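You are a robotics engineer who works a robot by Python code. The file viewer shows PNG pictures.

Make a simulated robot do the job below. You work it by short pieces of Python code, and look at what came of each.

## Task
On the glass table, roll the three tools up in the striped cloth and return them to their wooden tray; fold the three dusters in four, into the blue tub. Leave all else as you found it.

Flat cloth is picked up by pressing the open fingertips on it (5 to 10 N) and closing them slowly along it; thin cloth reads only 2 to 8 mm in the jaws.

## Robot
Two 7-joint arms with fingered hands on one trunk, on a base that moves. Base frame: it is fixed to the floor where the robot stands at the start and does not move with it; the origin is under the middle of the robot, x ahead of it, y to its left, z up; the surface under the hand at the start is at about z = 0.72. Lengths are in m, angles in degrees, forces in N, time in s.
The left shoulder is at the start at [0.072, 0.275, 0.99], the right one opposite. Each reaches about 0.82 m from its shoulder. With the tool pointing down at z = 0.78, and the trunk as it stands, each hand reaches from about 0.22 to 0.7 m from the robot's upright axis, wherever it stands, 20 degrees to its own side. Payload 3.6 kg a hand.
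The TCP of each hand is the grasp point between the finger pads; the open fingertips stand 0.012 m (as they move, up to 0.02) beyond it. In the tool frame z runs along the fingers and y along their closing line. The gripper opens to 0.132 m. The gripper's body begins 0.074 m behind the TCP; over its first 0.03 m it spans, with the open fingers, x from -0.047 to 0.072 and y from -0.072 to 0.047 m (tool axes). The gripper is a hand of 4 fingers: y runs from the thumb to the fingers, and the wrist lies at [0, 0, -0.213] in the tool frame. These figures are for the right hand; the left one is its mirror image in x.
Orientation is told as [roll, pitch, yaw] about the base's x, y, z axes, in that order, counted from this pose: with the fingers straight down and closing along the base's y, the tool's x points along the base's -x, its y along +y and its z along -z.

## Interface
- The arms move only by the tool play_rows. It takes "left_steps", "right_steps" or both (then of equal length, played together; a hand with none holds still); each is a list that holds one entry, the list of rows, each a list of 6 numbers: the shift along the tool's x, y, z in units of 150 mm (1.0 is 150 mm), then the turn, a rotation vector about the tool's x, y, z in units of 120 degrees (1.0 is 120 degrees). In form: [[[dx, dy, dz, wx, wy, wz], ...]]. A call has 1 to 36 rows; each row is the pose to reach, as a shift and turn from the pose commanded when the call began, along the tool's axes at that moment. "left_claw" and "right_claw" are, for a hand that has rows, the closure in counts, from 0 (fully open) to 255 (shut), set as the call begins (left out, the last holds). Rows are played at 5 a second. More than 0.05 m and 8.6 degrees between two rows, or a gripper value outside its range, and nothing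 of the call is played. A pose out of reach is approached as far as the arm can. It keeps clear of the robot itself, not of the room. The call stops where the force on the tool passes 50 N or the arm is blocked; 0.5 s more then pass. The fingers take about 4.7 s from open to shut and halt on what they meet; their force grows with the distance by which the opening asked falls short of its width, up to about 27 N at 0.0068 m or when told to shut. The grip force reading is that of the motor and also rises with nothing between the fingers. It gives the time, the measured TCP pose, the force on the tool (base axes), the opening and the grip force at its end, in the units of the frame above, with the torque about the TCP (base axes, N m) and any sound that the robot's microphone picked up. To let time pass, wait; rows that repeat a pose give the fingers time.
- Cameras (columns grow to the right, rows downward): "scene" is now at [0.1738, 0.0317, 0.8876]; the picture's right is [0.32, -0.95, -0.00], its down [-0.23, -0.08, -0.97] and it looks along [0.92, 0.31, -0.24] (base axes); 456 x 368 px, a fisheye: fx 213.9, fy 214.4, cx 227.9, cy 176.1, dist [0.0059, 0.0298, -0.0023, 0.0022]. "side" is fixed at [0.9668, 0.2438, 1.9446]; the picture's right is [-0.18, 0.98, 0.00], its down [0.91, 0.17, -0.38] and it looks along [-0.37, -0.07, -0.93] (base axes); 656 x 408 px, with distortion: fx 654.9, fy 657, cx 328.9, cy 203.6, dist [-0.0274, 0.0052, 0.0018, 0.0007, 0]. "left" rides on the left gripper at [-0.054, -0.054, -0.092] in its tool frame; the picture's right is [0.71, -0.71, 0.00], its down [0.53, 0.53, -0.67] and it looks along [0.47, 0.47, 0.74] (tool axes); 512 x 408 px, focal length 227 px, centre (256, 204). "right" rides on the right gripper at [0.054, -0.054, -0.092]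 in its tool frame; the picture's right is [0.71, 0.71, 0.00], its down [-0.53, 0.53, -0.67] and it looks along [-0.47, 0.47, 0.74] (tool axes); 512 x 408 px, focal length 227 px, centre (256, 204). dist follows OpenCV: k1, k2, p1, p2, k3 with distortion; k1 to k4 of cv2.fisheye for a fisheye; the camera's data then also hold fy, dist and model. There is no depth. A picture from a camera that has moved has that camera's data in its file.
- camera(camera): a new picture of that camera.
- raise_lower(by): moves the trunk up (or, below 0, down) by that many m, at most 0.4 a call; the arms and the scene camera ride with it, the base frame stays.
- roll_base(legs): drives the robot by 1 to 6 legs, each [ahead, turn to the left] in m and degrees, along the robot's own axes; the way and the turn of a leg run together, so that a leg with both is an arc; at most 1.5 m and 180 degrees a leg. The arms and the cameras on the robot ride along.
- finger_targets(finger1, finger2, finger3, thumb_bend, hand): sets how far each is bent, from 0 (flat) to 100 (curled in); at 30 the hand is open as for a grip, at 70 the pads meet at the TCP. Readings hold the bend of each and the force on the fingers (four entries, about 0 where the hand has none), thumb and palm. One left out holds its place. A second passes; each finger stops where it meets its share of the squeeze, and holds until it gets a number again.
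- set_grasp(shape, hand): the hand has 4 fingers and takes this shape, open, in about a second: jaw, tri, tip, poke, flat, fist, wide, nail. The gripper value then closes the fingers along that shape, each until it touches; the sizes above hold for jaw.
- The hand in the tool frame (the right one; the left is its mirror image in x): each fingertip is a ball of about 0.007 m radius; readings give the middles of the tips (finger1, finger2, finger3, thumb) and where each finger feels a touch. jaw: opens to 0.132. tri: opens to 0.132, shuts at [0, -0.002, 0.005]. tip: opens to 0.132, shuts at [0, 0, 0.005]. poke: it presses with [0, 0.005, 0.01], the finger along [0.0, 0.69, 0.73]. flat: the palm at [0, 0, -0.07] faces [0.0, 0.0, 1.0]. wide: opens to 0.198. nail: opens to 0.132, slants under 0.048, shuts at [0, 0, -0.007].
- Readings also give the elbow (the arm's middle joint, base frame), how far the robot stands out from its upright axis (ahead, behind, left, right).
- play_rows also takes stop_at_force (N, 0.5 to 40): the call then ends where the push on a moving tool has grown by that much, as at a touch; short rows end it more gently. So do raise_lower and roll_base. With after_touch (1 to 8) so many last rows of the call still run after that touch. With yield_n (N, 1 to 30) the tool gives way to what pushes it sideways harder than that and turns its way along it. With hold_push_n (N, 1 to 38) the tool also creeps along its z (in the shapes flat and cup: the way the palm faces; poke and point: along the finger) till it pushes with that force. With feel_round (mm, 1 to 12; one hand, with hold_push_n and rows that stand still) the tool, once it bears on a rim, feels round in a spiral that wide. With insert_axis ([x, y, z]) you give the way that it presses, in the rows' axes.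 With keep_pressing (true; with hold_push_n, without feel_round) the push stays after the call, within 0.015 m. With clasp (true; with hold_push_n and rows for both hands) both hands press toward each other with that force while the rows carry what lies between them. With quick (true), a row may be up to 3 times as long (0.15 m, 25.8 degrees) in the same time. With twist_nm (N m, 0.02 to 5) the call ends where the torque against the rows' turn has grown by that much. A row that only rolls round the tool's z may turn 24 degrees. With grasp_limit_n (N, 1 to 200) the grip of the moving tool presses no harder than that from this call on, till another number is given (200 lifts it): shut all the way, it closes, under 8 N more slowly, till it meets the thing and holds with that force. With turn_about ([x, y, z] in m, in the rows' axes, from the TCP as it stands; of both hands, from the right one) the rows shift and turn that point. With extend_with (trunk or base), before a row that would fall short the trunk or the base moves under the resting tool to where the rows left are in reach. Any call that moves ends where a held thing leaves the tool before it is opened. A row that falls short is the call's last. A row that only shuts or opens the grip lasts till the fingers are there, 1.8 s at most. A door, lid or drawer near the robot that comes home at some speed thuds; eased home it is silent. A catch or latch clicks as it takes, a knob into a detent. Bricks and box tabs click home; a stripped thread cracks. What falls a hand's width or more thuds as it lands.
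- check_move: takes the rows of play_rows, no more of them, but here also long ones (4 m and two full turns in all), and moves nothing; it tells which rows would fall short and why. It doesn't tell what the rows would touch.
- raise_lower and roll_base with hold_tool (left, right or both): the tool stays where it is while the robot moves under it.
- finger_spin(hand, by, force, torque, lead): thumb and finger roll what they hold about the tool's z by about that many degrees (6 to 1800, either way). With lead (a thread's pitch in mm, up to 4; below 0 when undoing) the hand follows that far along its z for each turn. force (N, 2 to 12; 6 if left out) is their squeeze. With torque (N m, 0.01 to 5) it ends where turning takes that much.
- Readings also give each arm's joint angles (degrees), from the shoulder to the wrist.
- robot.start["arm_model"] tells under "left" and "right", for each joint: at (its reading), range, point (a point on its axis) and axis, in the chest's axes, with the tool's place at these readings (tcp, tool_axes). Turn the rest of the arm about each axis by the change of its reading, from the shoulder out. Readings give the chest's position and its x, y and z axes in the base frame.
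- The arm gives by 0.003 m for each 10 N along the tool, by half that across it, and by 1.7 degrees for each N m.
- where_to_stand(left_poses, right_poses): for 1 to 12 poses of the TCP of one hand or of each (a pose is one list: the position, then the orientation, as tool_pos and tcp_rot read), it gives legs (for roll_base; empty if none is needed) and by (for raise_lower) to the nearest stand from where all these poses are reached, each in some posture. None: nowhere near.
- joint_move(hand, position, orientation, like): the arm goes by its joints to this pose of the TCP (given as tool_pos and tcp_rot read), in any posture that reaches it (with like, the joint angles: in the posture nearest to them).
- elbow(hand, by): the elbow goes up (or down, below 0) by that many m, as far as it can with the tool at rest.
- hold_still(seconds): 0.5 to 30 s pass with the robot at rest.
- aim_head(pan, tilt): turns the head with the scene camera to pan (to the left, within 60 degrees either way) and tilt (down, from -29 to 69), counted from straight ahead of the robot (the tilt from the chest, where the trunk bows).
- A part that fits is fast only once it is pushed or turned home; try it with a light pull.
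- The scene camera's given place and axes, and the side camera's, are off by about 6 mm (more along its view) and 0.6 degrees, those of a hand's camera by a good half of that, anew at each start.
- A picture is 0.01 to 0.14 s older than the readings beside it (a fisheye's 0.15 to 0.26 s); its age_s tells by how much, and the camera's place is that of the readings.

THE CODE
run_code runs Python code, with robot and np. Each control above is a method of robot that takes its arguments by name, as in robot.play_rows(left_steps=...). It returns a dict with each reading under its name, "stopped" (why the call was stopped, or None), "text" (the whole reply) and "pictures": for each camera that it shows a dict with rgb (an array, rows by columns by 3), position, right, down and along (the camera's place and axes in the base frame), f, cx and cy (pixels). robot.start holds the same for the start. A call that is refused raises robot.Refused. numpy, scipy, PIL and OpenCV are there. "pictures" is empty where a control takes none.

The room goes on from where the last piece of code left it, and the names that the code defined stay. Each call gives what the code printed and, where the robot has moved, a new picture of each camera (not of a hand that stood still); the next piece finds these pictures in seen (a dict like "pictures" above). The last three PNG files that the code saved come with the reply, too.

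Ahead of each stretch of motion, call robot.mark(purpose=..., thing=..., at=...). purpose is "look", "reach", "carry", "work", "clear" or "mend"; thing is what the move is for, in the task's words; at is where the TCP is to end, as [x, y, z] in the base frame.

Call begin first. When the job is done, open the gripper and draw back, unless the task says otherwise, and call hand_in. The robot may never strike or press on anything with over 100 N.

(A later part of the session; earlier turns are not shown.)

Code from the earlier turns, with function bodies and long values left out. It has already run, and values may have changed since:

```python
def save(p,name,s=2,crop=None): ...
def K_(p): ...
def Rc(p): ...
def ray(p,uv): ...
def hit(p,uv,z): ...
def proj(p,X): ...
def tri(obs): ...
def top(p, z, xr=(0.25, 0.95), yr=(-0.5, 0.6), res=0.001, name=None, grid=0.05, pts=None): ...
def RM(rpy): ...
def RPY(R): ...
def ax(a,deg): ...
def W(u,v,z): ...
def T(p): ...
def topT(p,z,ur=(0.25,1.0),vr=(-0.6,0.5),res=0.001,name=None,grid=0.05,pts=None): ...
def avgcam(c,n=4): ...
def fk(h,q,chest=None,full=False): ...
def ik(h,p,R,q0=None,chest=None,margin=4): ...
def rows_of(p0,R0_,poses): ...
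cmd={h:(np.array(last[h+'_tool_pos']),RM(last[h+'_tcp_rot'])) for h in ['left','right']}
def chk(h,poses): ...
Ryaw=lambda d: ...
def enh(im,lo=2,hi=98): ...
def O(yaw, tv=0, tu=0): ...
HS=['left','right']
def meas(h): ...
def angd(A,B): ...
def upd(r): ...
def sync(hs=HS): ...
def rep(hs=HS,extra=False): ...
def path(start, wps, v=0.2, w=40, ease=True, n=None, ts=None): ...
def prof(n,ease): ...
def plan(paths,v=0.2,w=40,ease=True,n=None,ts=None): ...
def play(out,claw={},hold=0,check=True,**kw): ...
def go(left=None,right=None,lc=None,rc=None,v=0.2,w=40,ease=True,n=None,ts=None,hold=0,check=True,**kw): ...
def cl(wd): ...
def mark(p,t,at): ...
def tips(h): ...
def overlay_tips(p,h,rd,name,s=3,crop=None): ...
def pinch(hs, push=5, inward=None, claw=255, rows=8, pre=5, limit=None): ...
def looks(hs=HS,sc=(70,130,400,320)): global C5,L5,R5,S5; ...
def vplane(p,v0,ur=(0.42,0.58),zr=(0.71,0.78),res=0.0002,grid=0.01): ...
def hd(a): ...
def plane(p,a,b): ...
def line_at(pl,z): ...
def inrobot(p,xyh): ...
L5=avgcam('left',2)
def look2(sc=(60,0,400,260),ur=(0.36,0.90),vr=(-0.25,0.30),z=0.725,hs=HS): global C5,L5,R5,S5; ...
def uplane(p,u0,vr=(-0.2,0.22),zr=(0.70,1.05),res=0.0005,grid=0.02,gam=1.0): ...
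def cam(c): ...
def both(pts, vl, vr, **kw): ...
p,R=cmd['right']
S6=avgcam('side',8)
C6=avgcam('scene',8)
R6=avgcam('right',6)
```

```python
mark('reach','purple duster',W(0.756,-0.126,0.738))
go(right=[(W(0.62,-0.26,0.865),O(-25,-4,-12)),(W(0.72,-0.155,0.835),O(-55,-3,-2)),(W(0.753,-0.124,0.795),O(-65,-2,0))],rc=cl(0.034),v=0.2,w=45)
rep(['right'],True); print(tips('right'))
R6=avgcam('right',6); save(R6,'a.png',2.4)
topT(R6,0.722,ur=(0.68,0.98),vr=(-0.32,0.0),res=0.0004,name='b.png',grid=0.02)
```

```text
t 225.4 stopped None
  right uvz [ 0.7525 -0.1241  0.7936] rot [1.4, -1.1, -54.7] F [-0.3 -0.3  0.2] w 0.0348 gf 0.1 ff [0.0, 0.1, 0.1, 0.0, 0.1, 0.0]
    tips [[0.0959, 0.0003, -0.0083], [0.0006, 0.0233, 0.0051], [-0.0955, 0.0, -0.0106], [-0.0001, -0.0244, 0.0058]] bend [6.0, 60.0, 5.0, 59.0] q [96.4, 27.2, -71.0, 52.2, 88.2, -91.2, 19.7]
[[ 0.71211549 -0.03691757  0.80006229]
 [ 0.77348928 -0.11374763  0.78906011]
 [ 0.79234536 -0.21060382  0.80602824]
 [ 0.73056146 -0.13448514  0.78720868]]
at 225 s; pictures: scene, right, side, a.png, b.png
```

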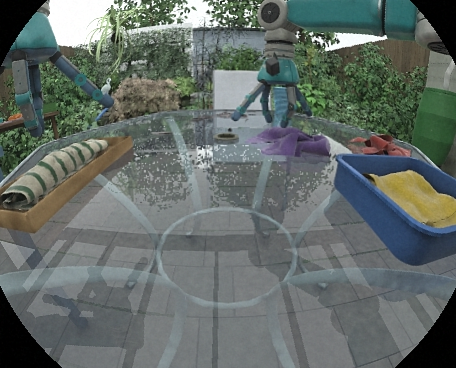

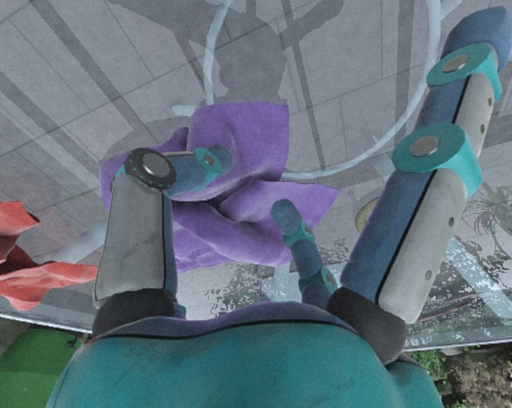

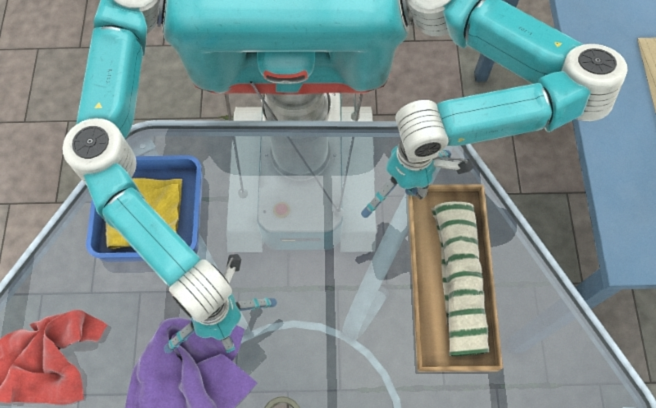

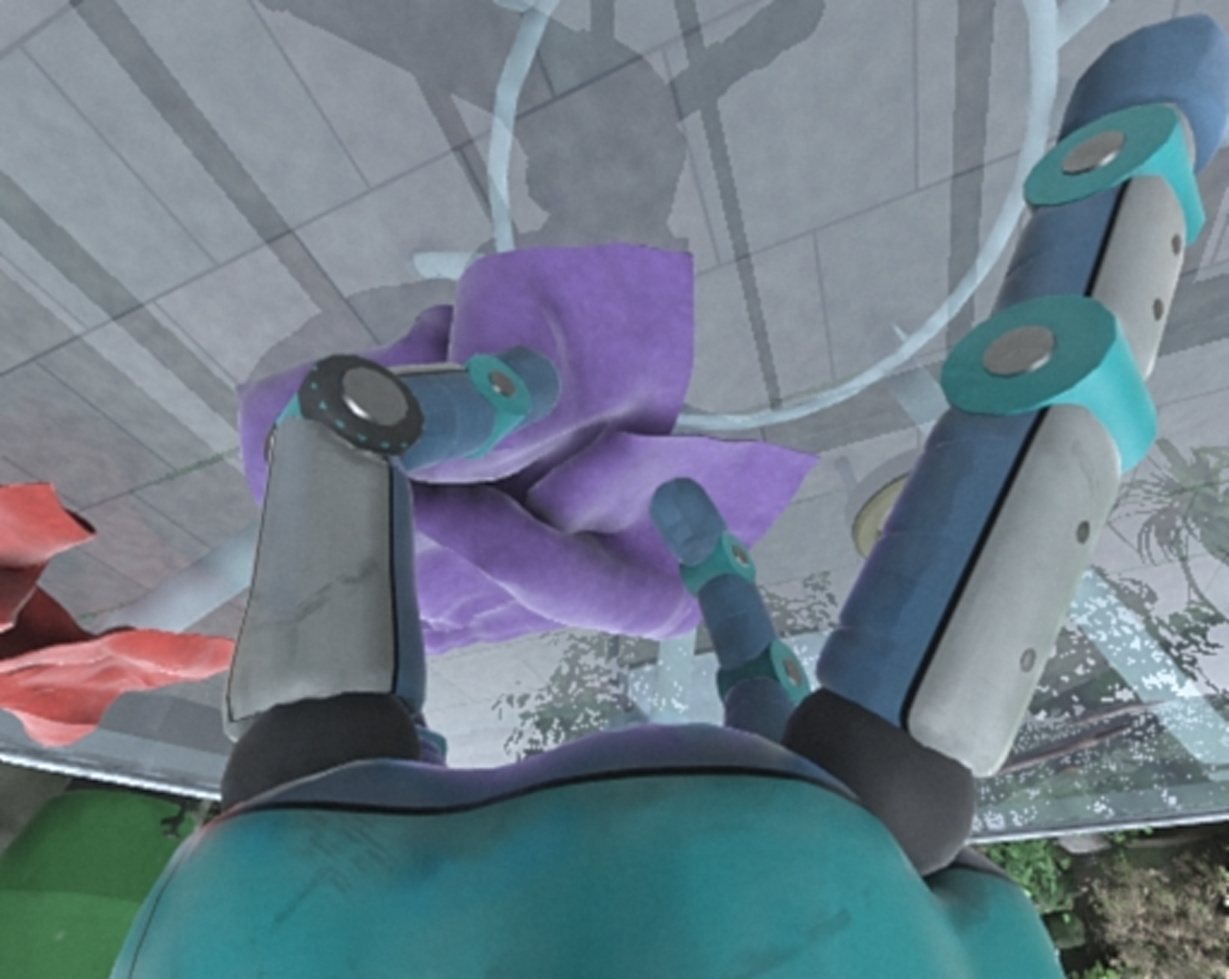

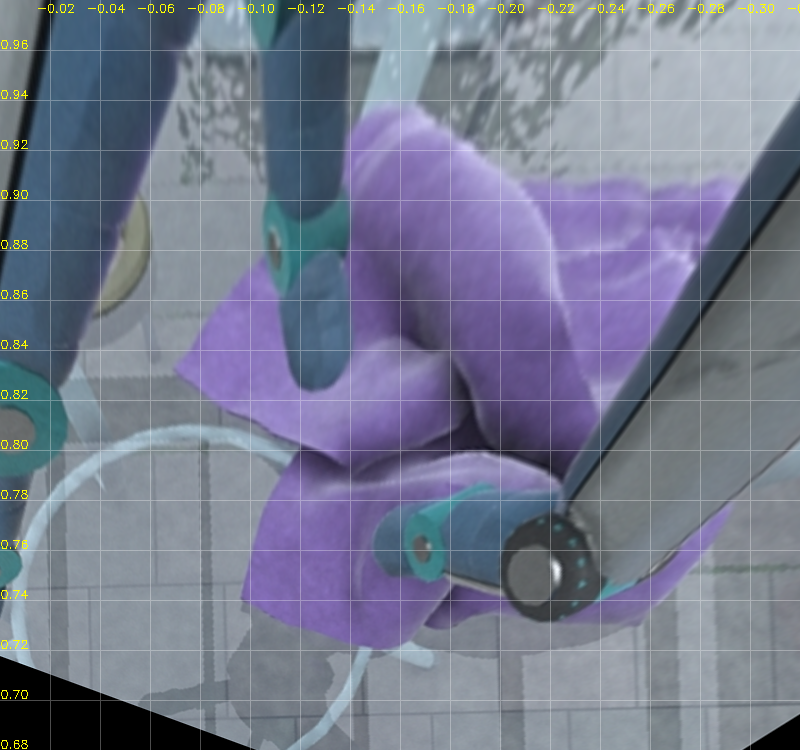

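```python
def pinch2(hs,push=5,pre=5,rows=8):
    play({h:[cmd[h]]*pre for h in hs},hold_push_n=push,keep_pressing=True,check=False); rep(hs)
    for k in range(2):
        r=play({h:[cmd[h]]*rows for h in hs},{h:255 for h in hs},hold_push_n=push,check=False); rep(hs,True)
        if not r['stopped']: break
mark('reach','purple duster',W(0.754,-0.127,0.731))
go(right=[(W(0.7545,-0.127,0.737),O(-65,-1,0))],v=0.08)
pinch2(['right'])
look2(sc=(200,60,400,200),ur=(0.6,0.9),vr=(-0.35,0.05),hs=['right'])
```

```text
t 228.1 stopped None
  right uvz [ 0.7546 -0.1279  0.7307] rot [0.7, -0.8, -54.6] F [-0.7 -0.5  5.9] w 0.0348 gf 0.0 ff [0.1, 0.0, 0.1, 0.0, 0.0, 0.0]
t 231.7 stopped None
  right uvz [ 0.7551 -0.1275  0.7325] rot [1.0, -0.9, -54.6] F [-0.3 -0.9  4.9] w 0.0 gf 10.0 ff [0.0, 0.0, 0.0, 0.0, 0.1, 0.1]
    tips [[0.0759, -0.0005, 0.0031], [-0.0004, 0.0072, 0.0069], [-0.077, 0.0004, 0.0036], [-0.0006, -0.0057, 0.0068]] bend [27.0, 69.0, 25.0, 70.0] q [91.7, 24.8, -73.7, 49.3, 86.8, -85.7, 17.9]
at 232 s; pictures: scene, right, side, a.png, b.png, c.png
```

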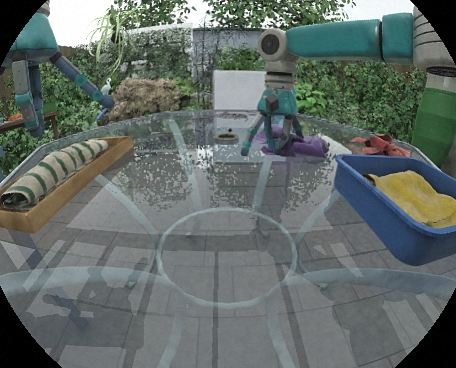

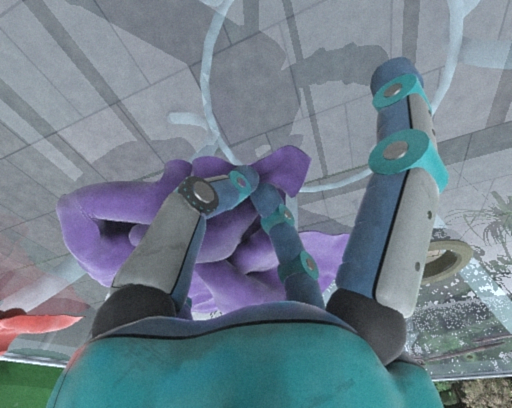

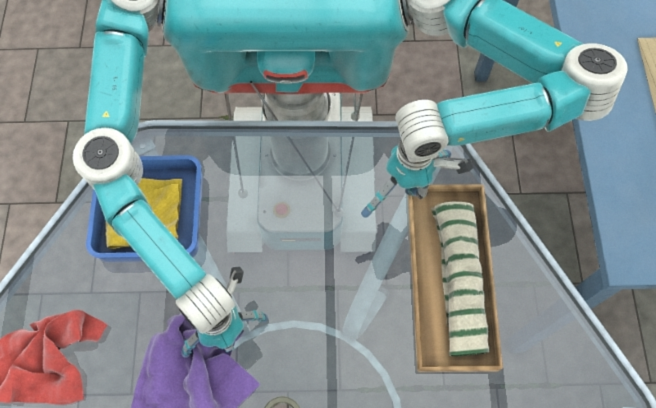

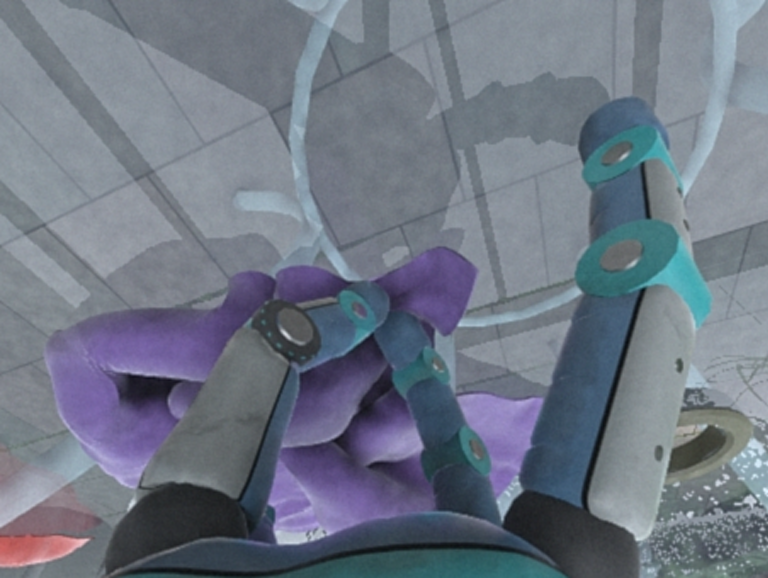

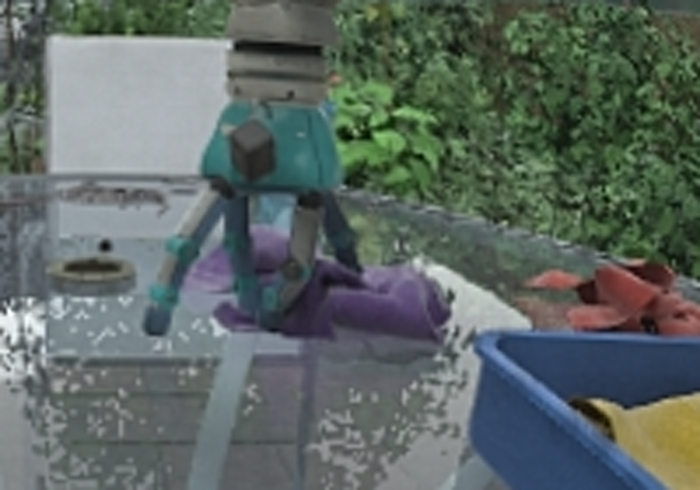

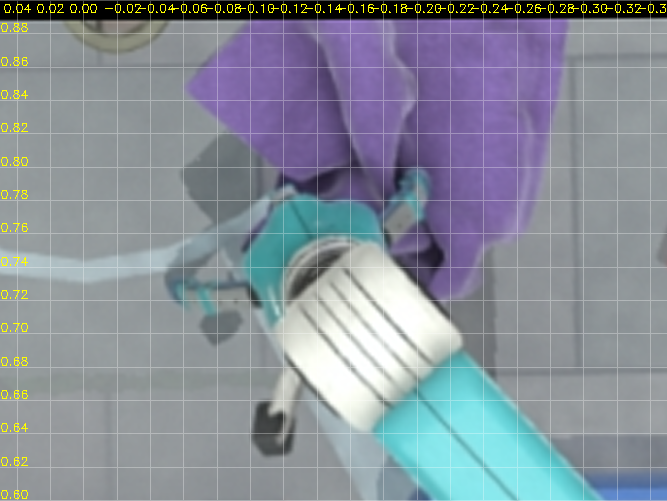

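```python
mark('carry','purple duster',W(0.485,-0.02,0.765))
go(right=[(W(0.745,-0.117,0.752),O(-62,-1,0)),(W(0.68,-0.055,0.76),O(-40)),(W(0.59,-0.005,0.762),O(-10)),(W(0.485,-0.02,0.765),O(25))],v=0.13,w=35)
rep(['right']); look2(sc=(100,60,400,260),ur=(0.40,0.89),vr=(-0.3,0.25),hs=HS)
```

```text
t 235.2 stopped None
  right uvz [ 0.4856 -0.0197  0.7648] rot [0.4, 0.4, 35.1] F [0.3 0.  0.2] w 0.0 gf 3.3 ff [0.0, 0.0, 0.0, 0.0, 0.0, 0.0]
at 235 s; pictures: scene, right, side, a.png, b.png, c.png
```

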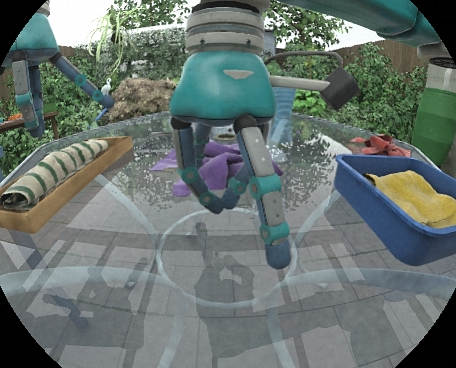

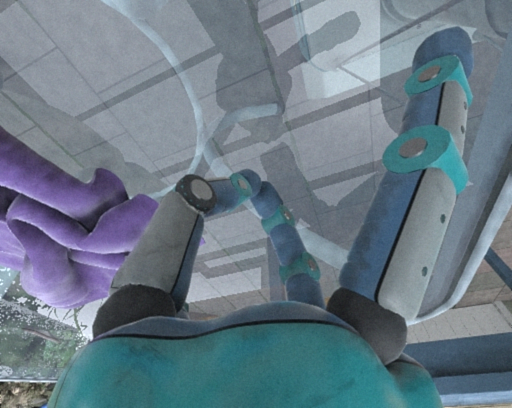

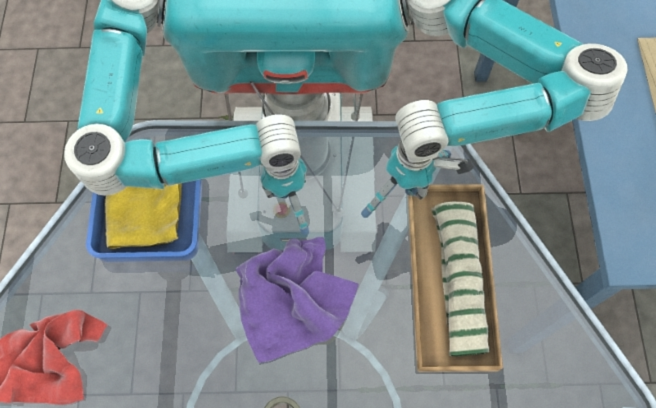

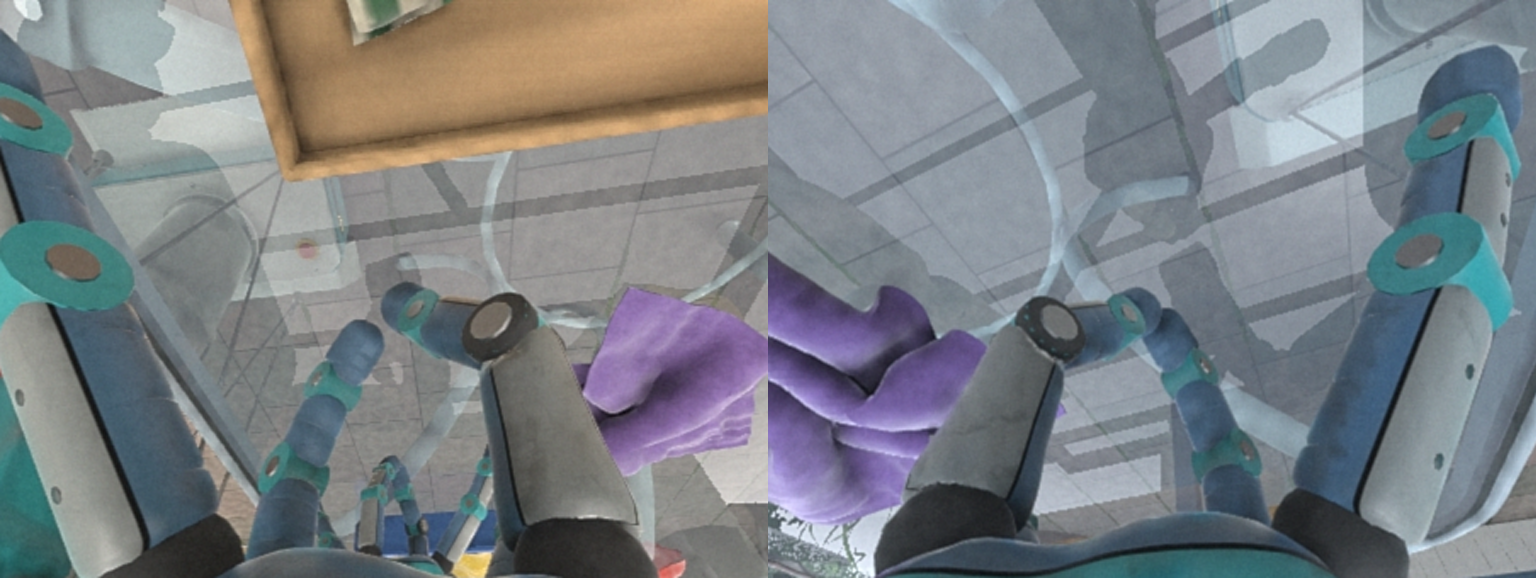

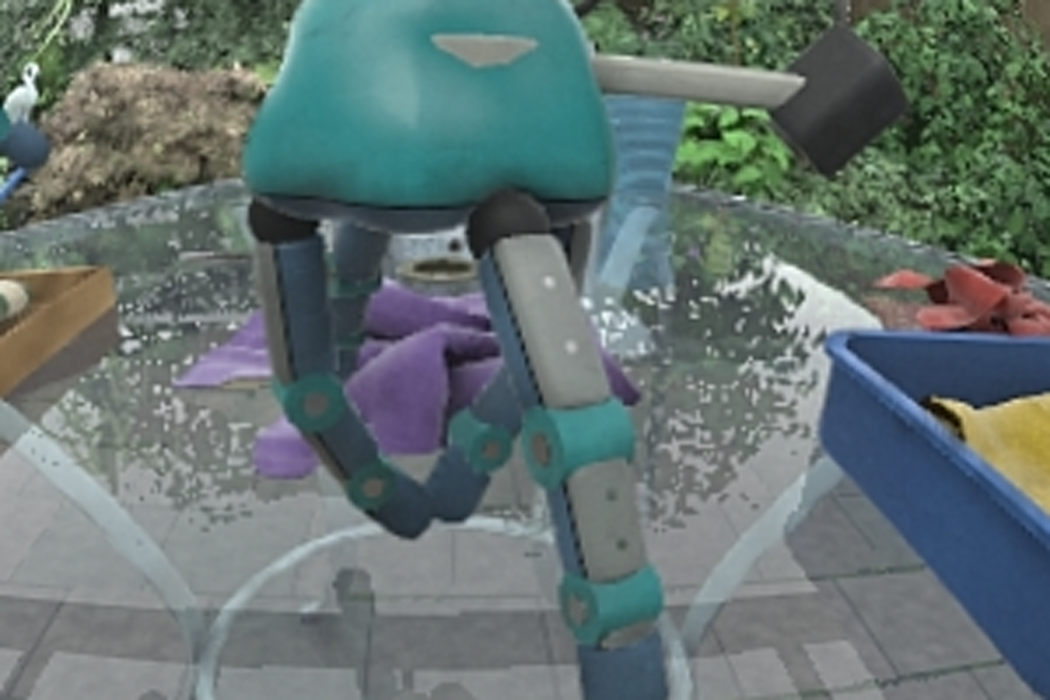

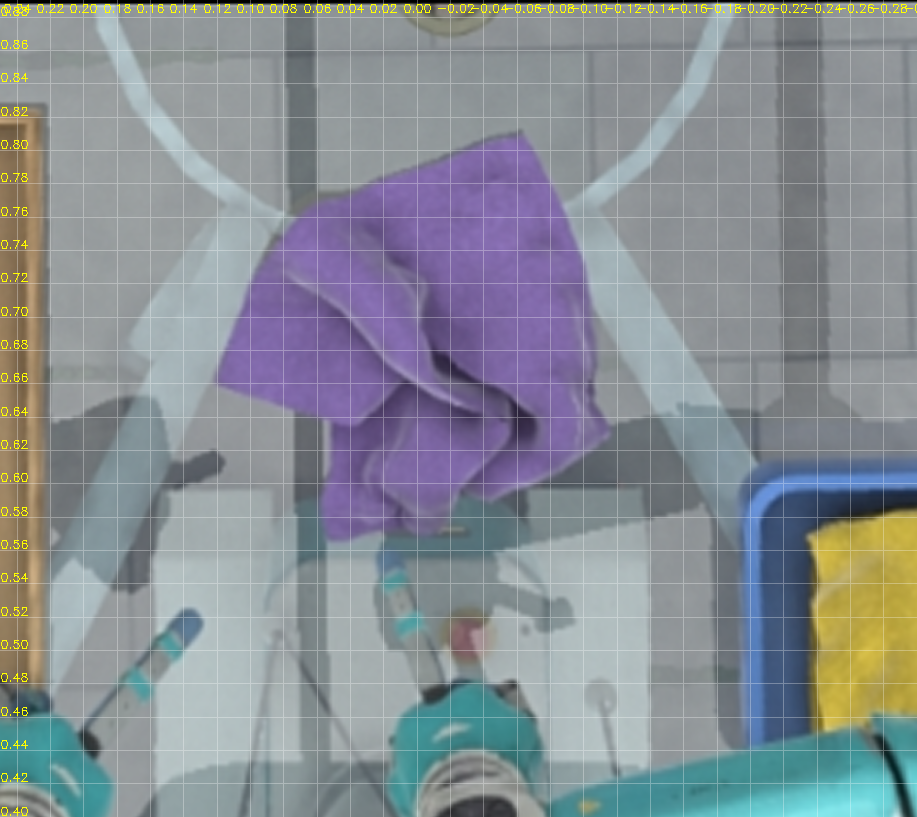

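```python
mark('mend','purple duster',W(0.587,0.025,0.738))
go(right=[(W(0.52,-0.005,0.79),O(0)),(W(0.582,0.024,0.79),O(-41))],rc=cl(0.040),v=0.15,w=45)
rep(['right'],True); print(tips('right'))
R6=avgcam('right',6); save(R6,'a.png',2.4)
topT(R6,0.722,ur=(0.52,0.76),vr=(-0.14,0.14),res=0.0004,name='b.png',grid=0.02)
C6=avgcam('scene',4); save(C6,'c.png',6,(120,100,300,220))
```

```text
t 237.6 stopped None
  right uvz [0.5826 0.0237 0.7893] rot [-0.3, 0.4, -31.0] F [-0.5 -0.2  0.3] w 0.0408 gf 0.1 ff [0.0, 0.0, 0.0, 0.0, 0.0, 0.0]
    tips [[0.0959, 0.0006, -0.01], [-0.0005, 0.0263, 0.0053], [-0.0965, 0.0003, -0.0088], [0.0005, -0.027, 0.005]] bend [5.0, 58.0, 5.0, 57.0] q [98.3, 19.0, -71.7, 81.8, 91.0, -91.4, 34.1]
[[ 0.51110366  0.08758914  0.79996598]
 [ 0.60027429  0.04312899  0.78385901]
 [ 0.6552127  -0.03986837  0.7974244 ]
 [ 0.56428083  0.00380842  0.78444505]]
at 238 s; pictures: scene, right, side, a.png, b.png, c.png
```

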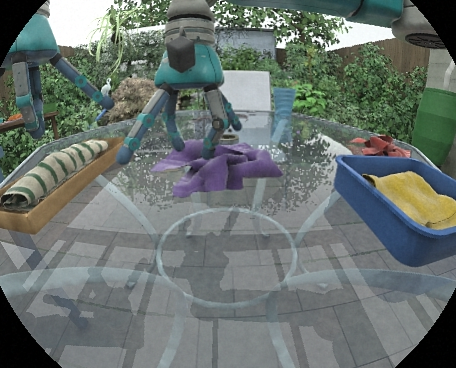

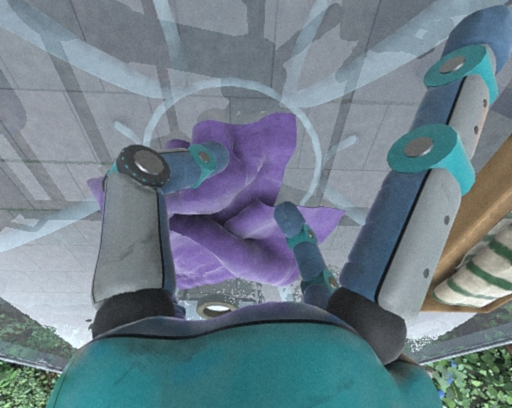

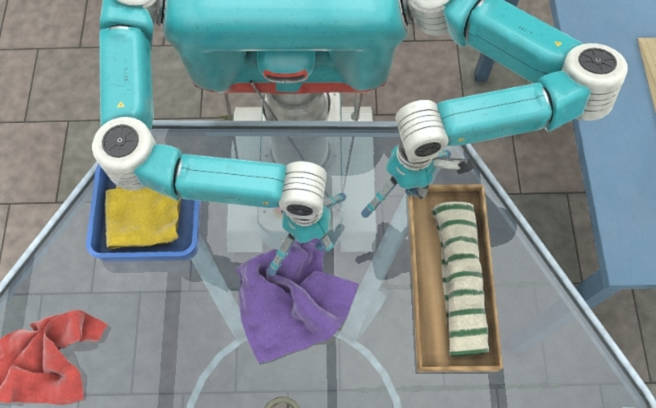

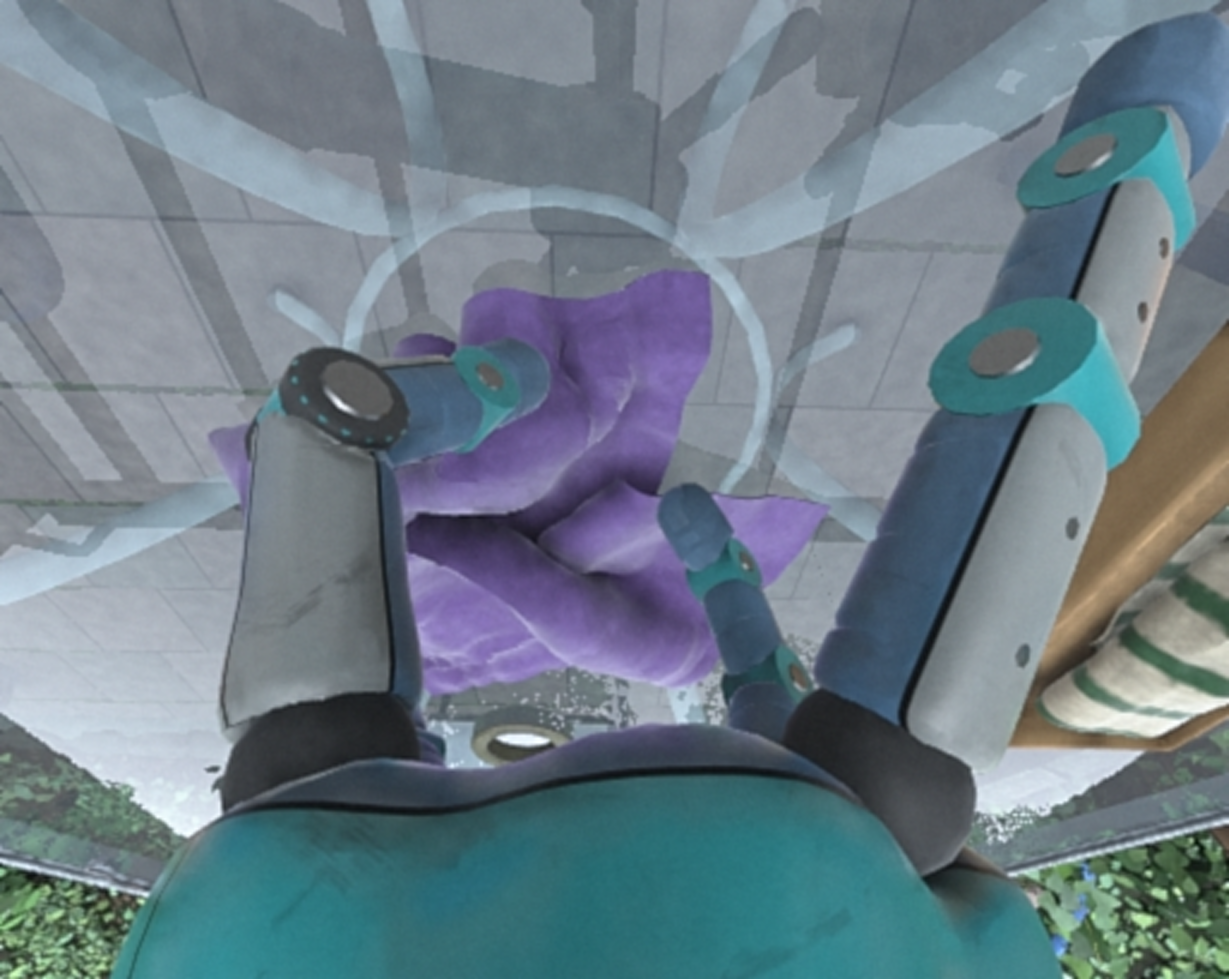

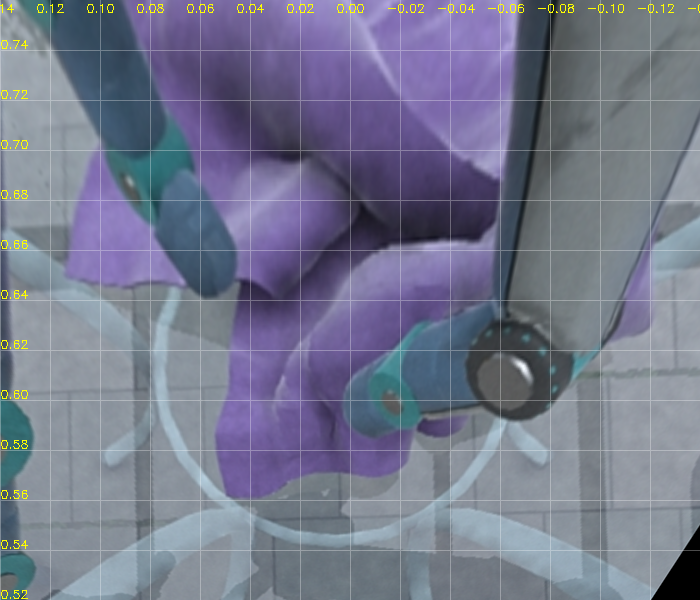

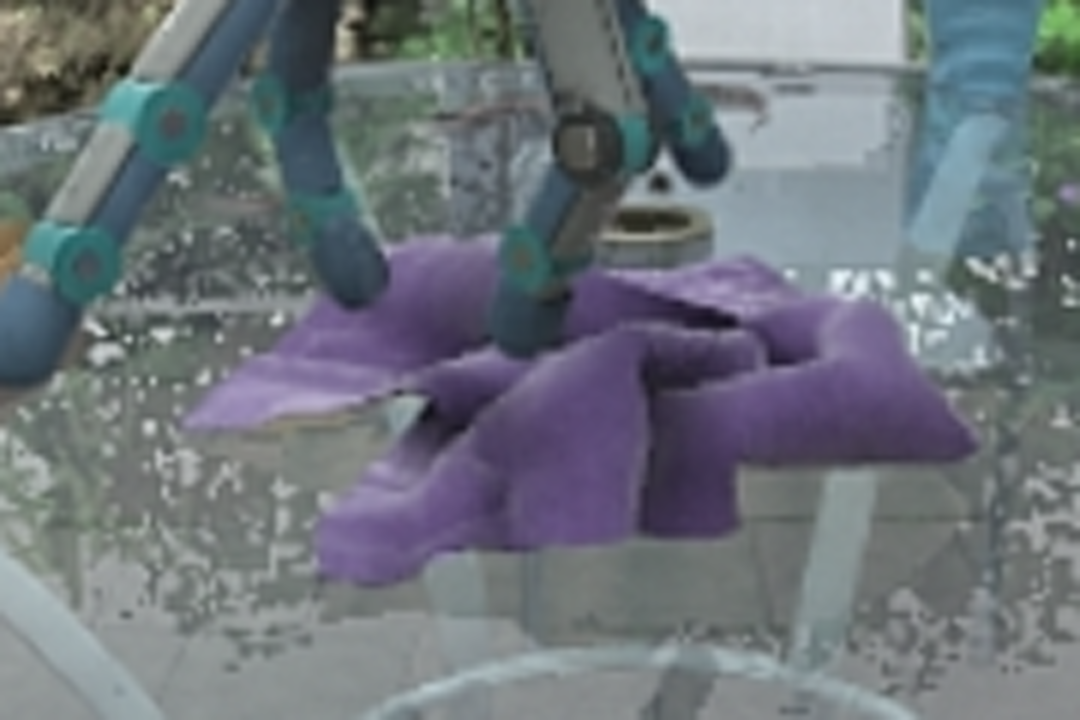

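```python
for yl in (0,180):
    for (u,v,z,y) in [(0.672,0.095,0.735,-245),(0.54,0.09,0.77,-255),(0.62,0.11,1.02,-315),(0.645,0.11,0.96,-315),(0.45,0.11,0.795,-315),(0.60,0.11,0.74,-315)]:
        print(yl,(u,v,z,y),np.round(ik('left',W(u,v,z),O(y+yl))[0],0) if True else '')
for (u,v,z,y) in [(0.715,-0.025,0.735,15),(0.62,-0.105,1.02,-45),(0.645,-0.105,0.96,-45),(0.45,-0.105,0.795,-45),(0.60,-0.105,0.74,-45)]:
    print((u,v,z,y),ik('right',W(u,v,z),O(y)))
```

```text
0 (0.672, 0.095, 0.735, -245) [ 93.  37. -82.  80.  93. -81. -94.]
0 (0.54, 0.09, 0.77, -255) [ 92.  46. -75. 114.  91. -86. -78.]
0 (0.62, 0.11, 1.02, -315) [ 114.   45.  -63.   79.  109. -111. -160.]
0 (0.645, 0.11, 0.96, -315) [ 107.   43.  -64.   80.  103. -107. -162.]
0 (0.45, 0.11, 0.795, -315) [  92.   50.  -71.  134.   94.  -88. -122.]
0 (0.6, 0.11, 0.74, -315) [ 101.   46.  -94.  102.   98.  -71. -151.]
180 (0.672, 0.095, 0.735, -245) [ 93.  37. -82.  80.  93. -81.  86.]
180 (0.54, 0.09, 0.77, -255) [107.  47. -94. 114.  99. -70. 101.]
180 (0.62, 0.11, 1.02, -315) [ 121.   47.  -75.   79.  116. -104.   17.]
180 (0.645, 0.11, 0.96, -315) [114.  46. -76.  80. 111. -99.  15.]
180 (0.45, 0.11, 0.795, -315) [ 96.  52. -75. 134.  95. -84.  57.]
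180 (0.6, 0.11, 0.74, -315) [ 89.  45. -78. 102.  89. -83.  29.]
(0.715, -0.025, 0.735, 15) (array([ 95.,  13., -75.,  45.,  88., -86., -54.]), 0.0)
(0.62, -0.105, 1.02, -45) (array([ 116.,   40.,  -64.,   75.,  109., -110.,   21.]), 0.0)
(0.645, -0.105, 0.96, -45) (array([ 109.,   38.,  -65.,   76.,  103., -106.,   20.]), 0.0)
(0.45, -0.105, 0.795, -45) (array([ 92.,  42., -69., 130.,  93., -91.,  62.]), 0.0)
(0.6, -0.105, 0.74, -45) (array([ 88.,  39., -74.,  98.,  87., -87.,  32.]), 0.0)
at 238 s; pictures: none, as the robot has not moved
```

```python
print(T(hit(L5,(400.6,169.4),0.726)))
mark('reach','purple duster',W(0.678,0.093,0.74))
go(left=[(W(0.60,0.16,0.83),O(-240)),(W(0.672,0.097,0.785),O(-245))],right=[(W(0.62,-0.04,0.825),O(-20)),(W(0.69,-0.11,0.84),O(5))],lc=cl(0.038),v=0.16,w=40)
rep(HS); print(tips('left'))
L6=avgcam('left',6); save(L6,'a.png',2.4)
topT(L6,0.724,ur=(0.56,0.84),vr=(-0.10,0.18),res=0.0004,name='b.png',grid=0.02)
```

```text
[0.66202169 0.12796389 0.726     ]
t 239.8 stopped None
  left uvz [0.6711 0.0967 0.7825] rot [0.1, 0.1, 125.1] F [-0.3  0.1  0.2] w 0.0381 gf 0.0 ff [0.0, 0.0, 0.0, 0.0, 0.0, 0.0]
  right uvz [ 0.69   -0.1108  0.8384] rot [0.3, 0.4, 15.2] F [-0.1  0.2  0.1] w 0.0408 gf 0.0 ff [0.0, 0.0, 0.0, 0.0, 0.1, 0.0]
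[[0.6309398  0.18407255 0.79103225]
 [0.64835042 0.08561605 0.77744522]
 [0.71091173 0.0099597  0.79086683]
 [0.69484608 0.10777198 0.77735411]]
at 240 s; pictures: scene, right, left, side, a.png, b.png
```

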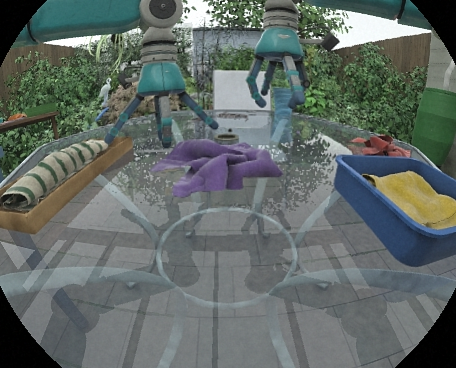

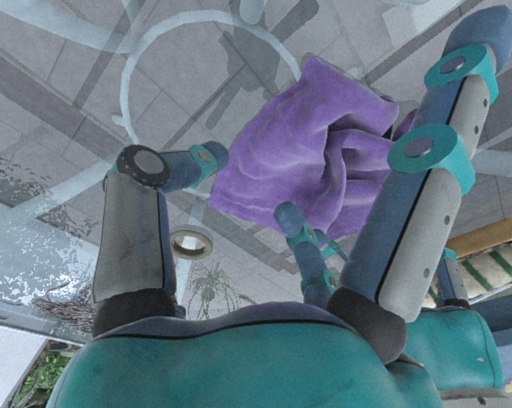

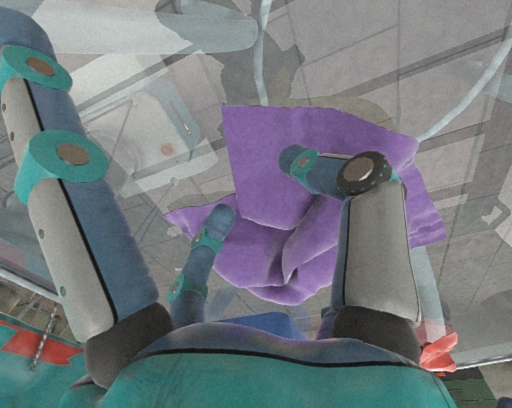

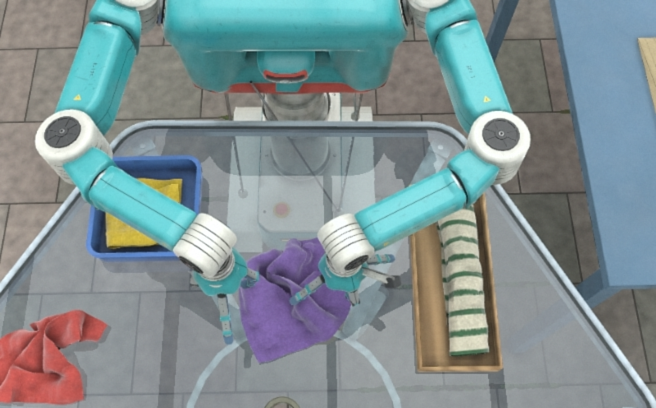

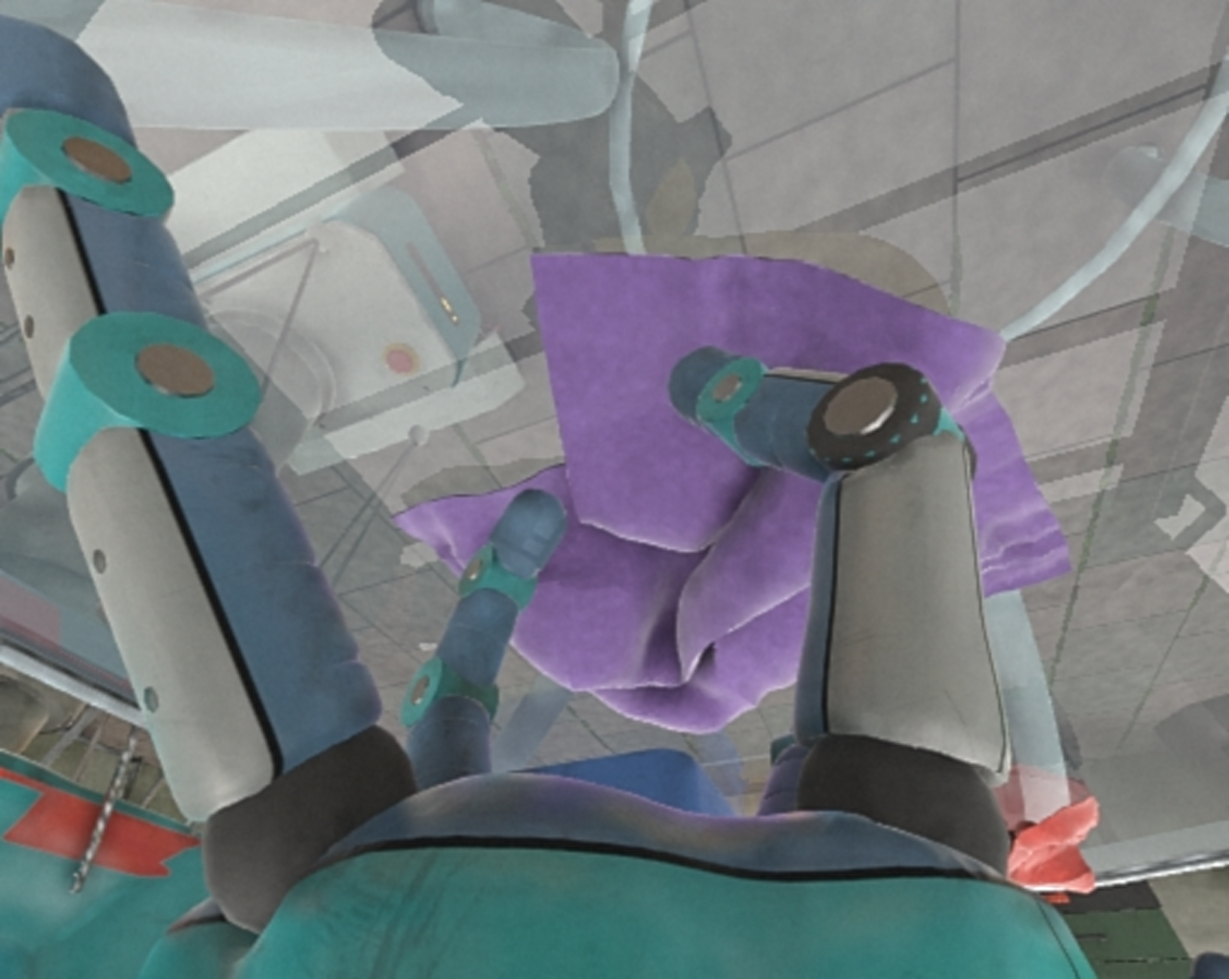

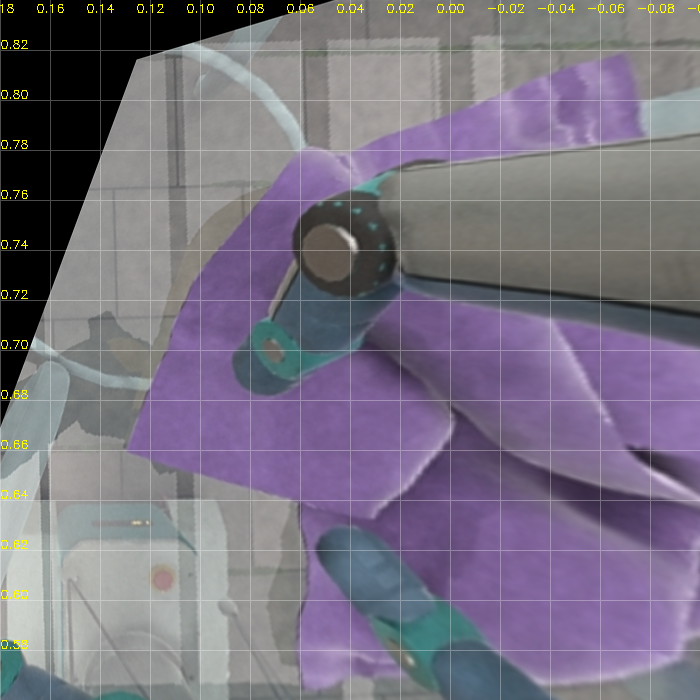

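```python
go(left=[(W(0.677,0.0955,0.7395),O(-243.5))],v=0.08)
pinch2(['left'])
look2(sc=(100,60,400,260),ur=(0.45,0.89),vr=(-0.25,0.25),hs=['left'])
```

```text
t 242.0 stopped None
  left uvz [0.6764 0.0953 0.7334] rot [0.1, 0.0, 126.6] F [-0.2  0.5  5. ] w 0.0389 gf 0.0 ff [0.0, 0.1, 0.0, 0.0, 0.0, 0.0]
t 245.6 stopped None
  left uvz [0.6764 0.0948 0.7345] rot [0.2, 0.1, 126.5] F [ 0.2 -0.8  5.2] w 0.0 gf 10.5 ff [0.1, 0.0, 0.0, 0.1, 0.0, 0.1]
    tips [[-0.0791, -0.0004, 0.0029], [0.0001, 0.0073, 0.006], [0.0845, -0.0004, -0.0013], [-0.0003, -0.0059, 0.0062]] bend [24.0, 69.0, 16.0, 70.0] q [89.6, 36.1, -75.7, 78.7, 88.8, -85.0, -93.3]
at 246 s; pictures: scene, left, side, a.png, b.png, c.png
```

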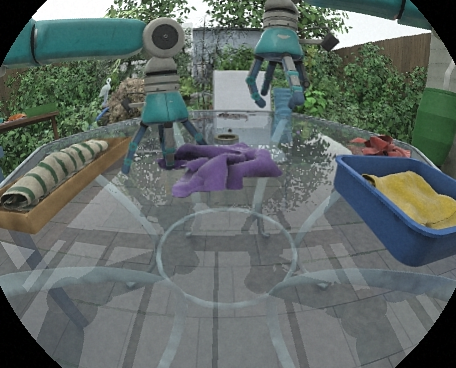

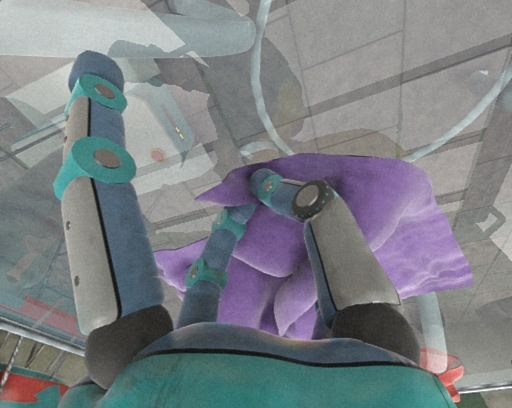

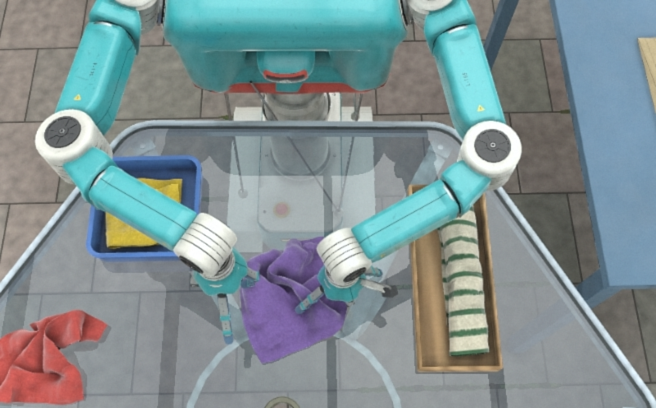

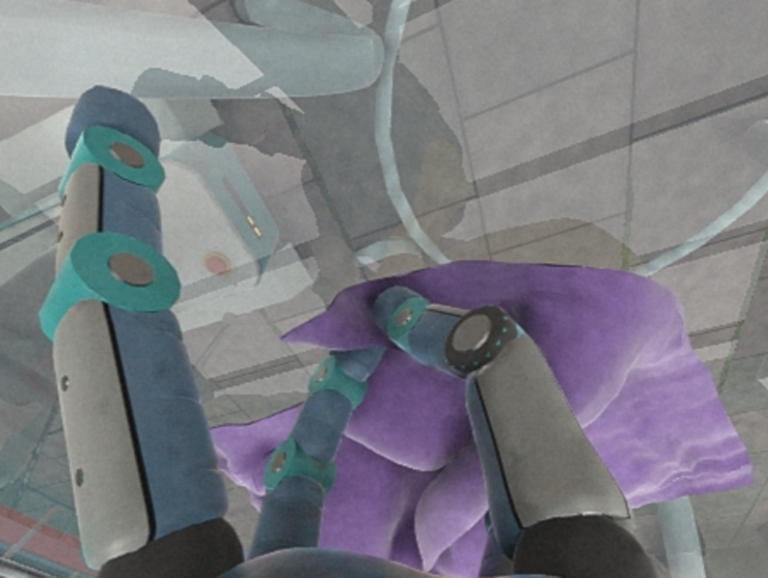

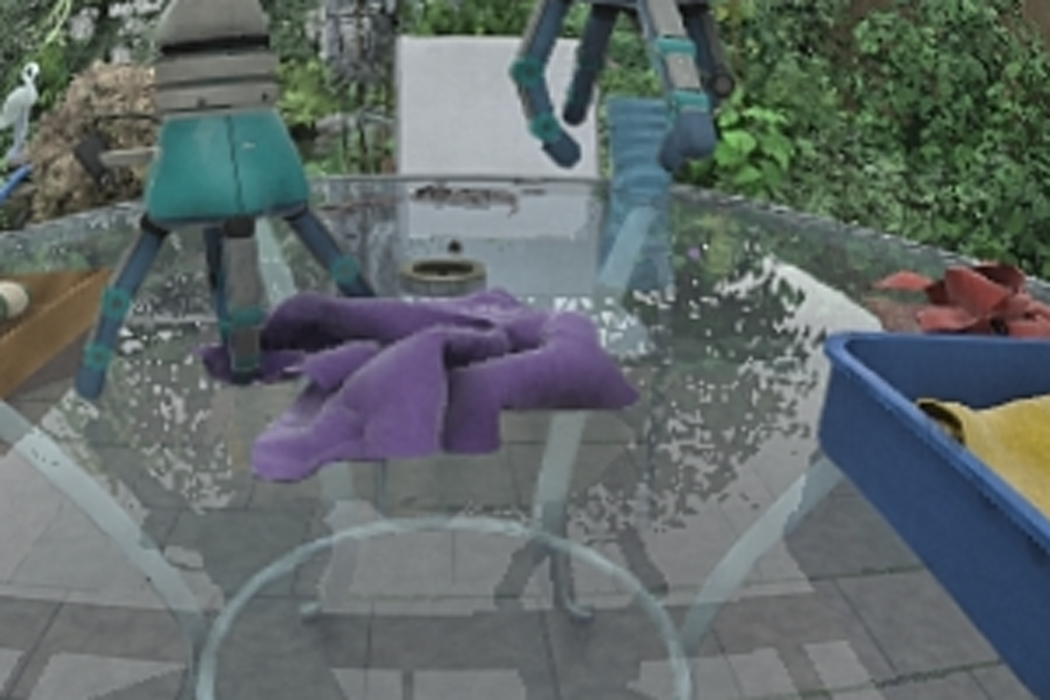

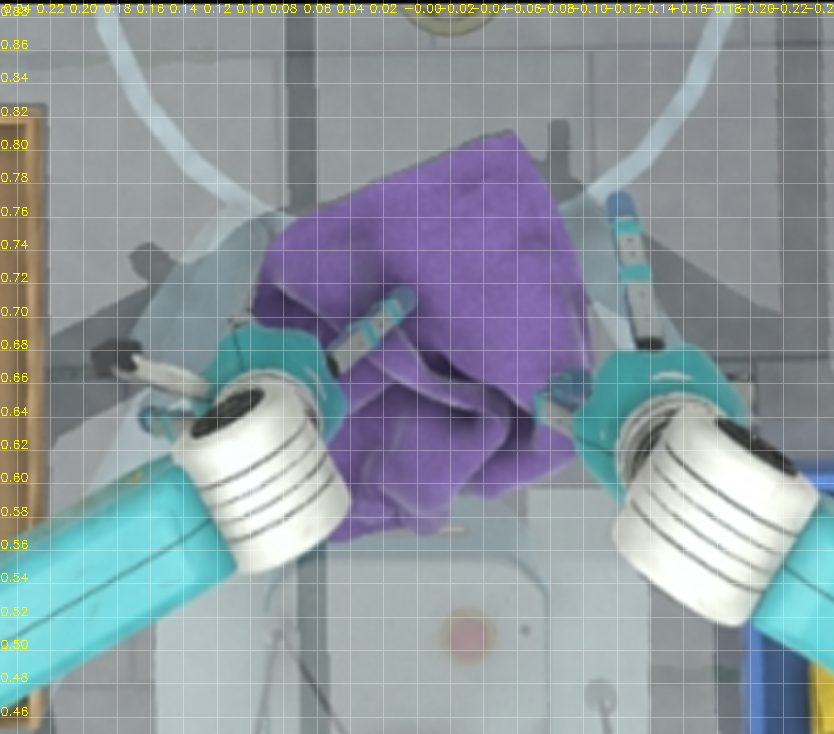

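```python
mark('carry','purple duster',W(0.555,0.10,0.765))
go(left=[(W(0.668,0.096,0.757),O(-244)),(W(0.61,0.10,0.765),O(-247)),(W(0.555,0.10,0.765),O(-250))],v=0.08)
rep(['left'],True)
look2(sc=(100,60,400,260),ur=(0.42,0.89),vr=(-0.25,0.25),hs=HS)
```

```text
t 247.8 stopped None
  left uvz [0.5552 0.1    0.7625] rot [0.0, 0.1, 120.7] F [-0.1  0.1  0.3] w 0.0 gf 9.9 ff [0.0, 0.0, 0.0, 0.0, 0.0, 0.0]
    tips [[-0.0747, 0.0002, 0.004], [0.0001, 0.0073, 0.006], [0.0853, -0.0002, 0.0005], [-0.0003, -0.0059, 0.0062]] bend [27.0, 69.0, 17.0, 70.0] q [89.7, 46.7, -73.7, 112.1, 89.9, -86.9, -76.0]
at 248 s; pictures: scene, left, side, a.png, b.png, c.png
```

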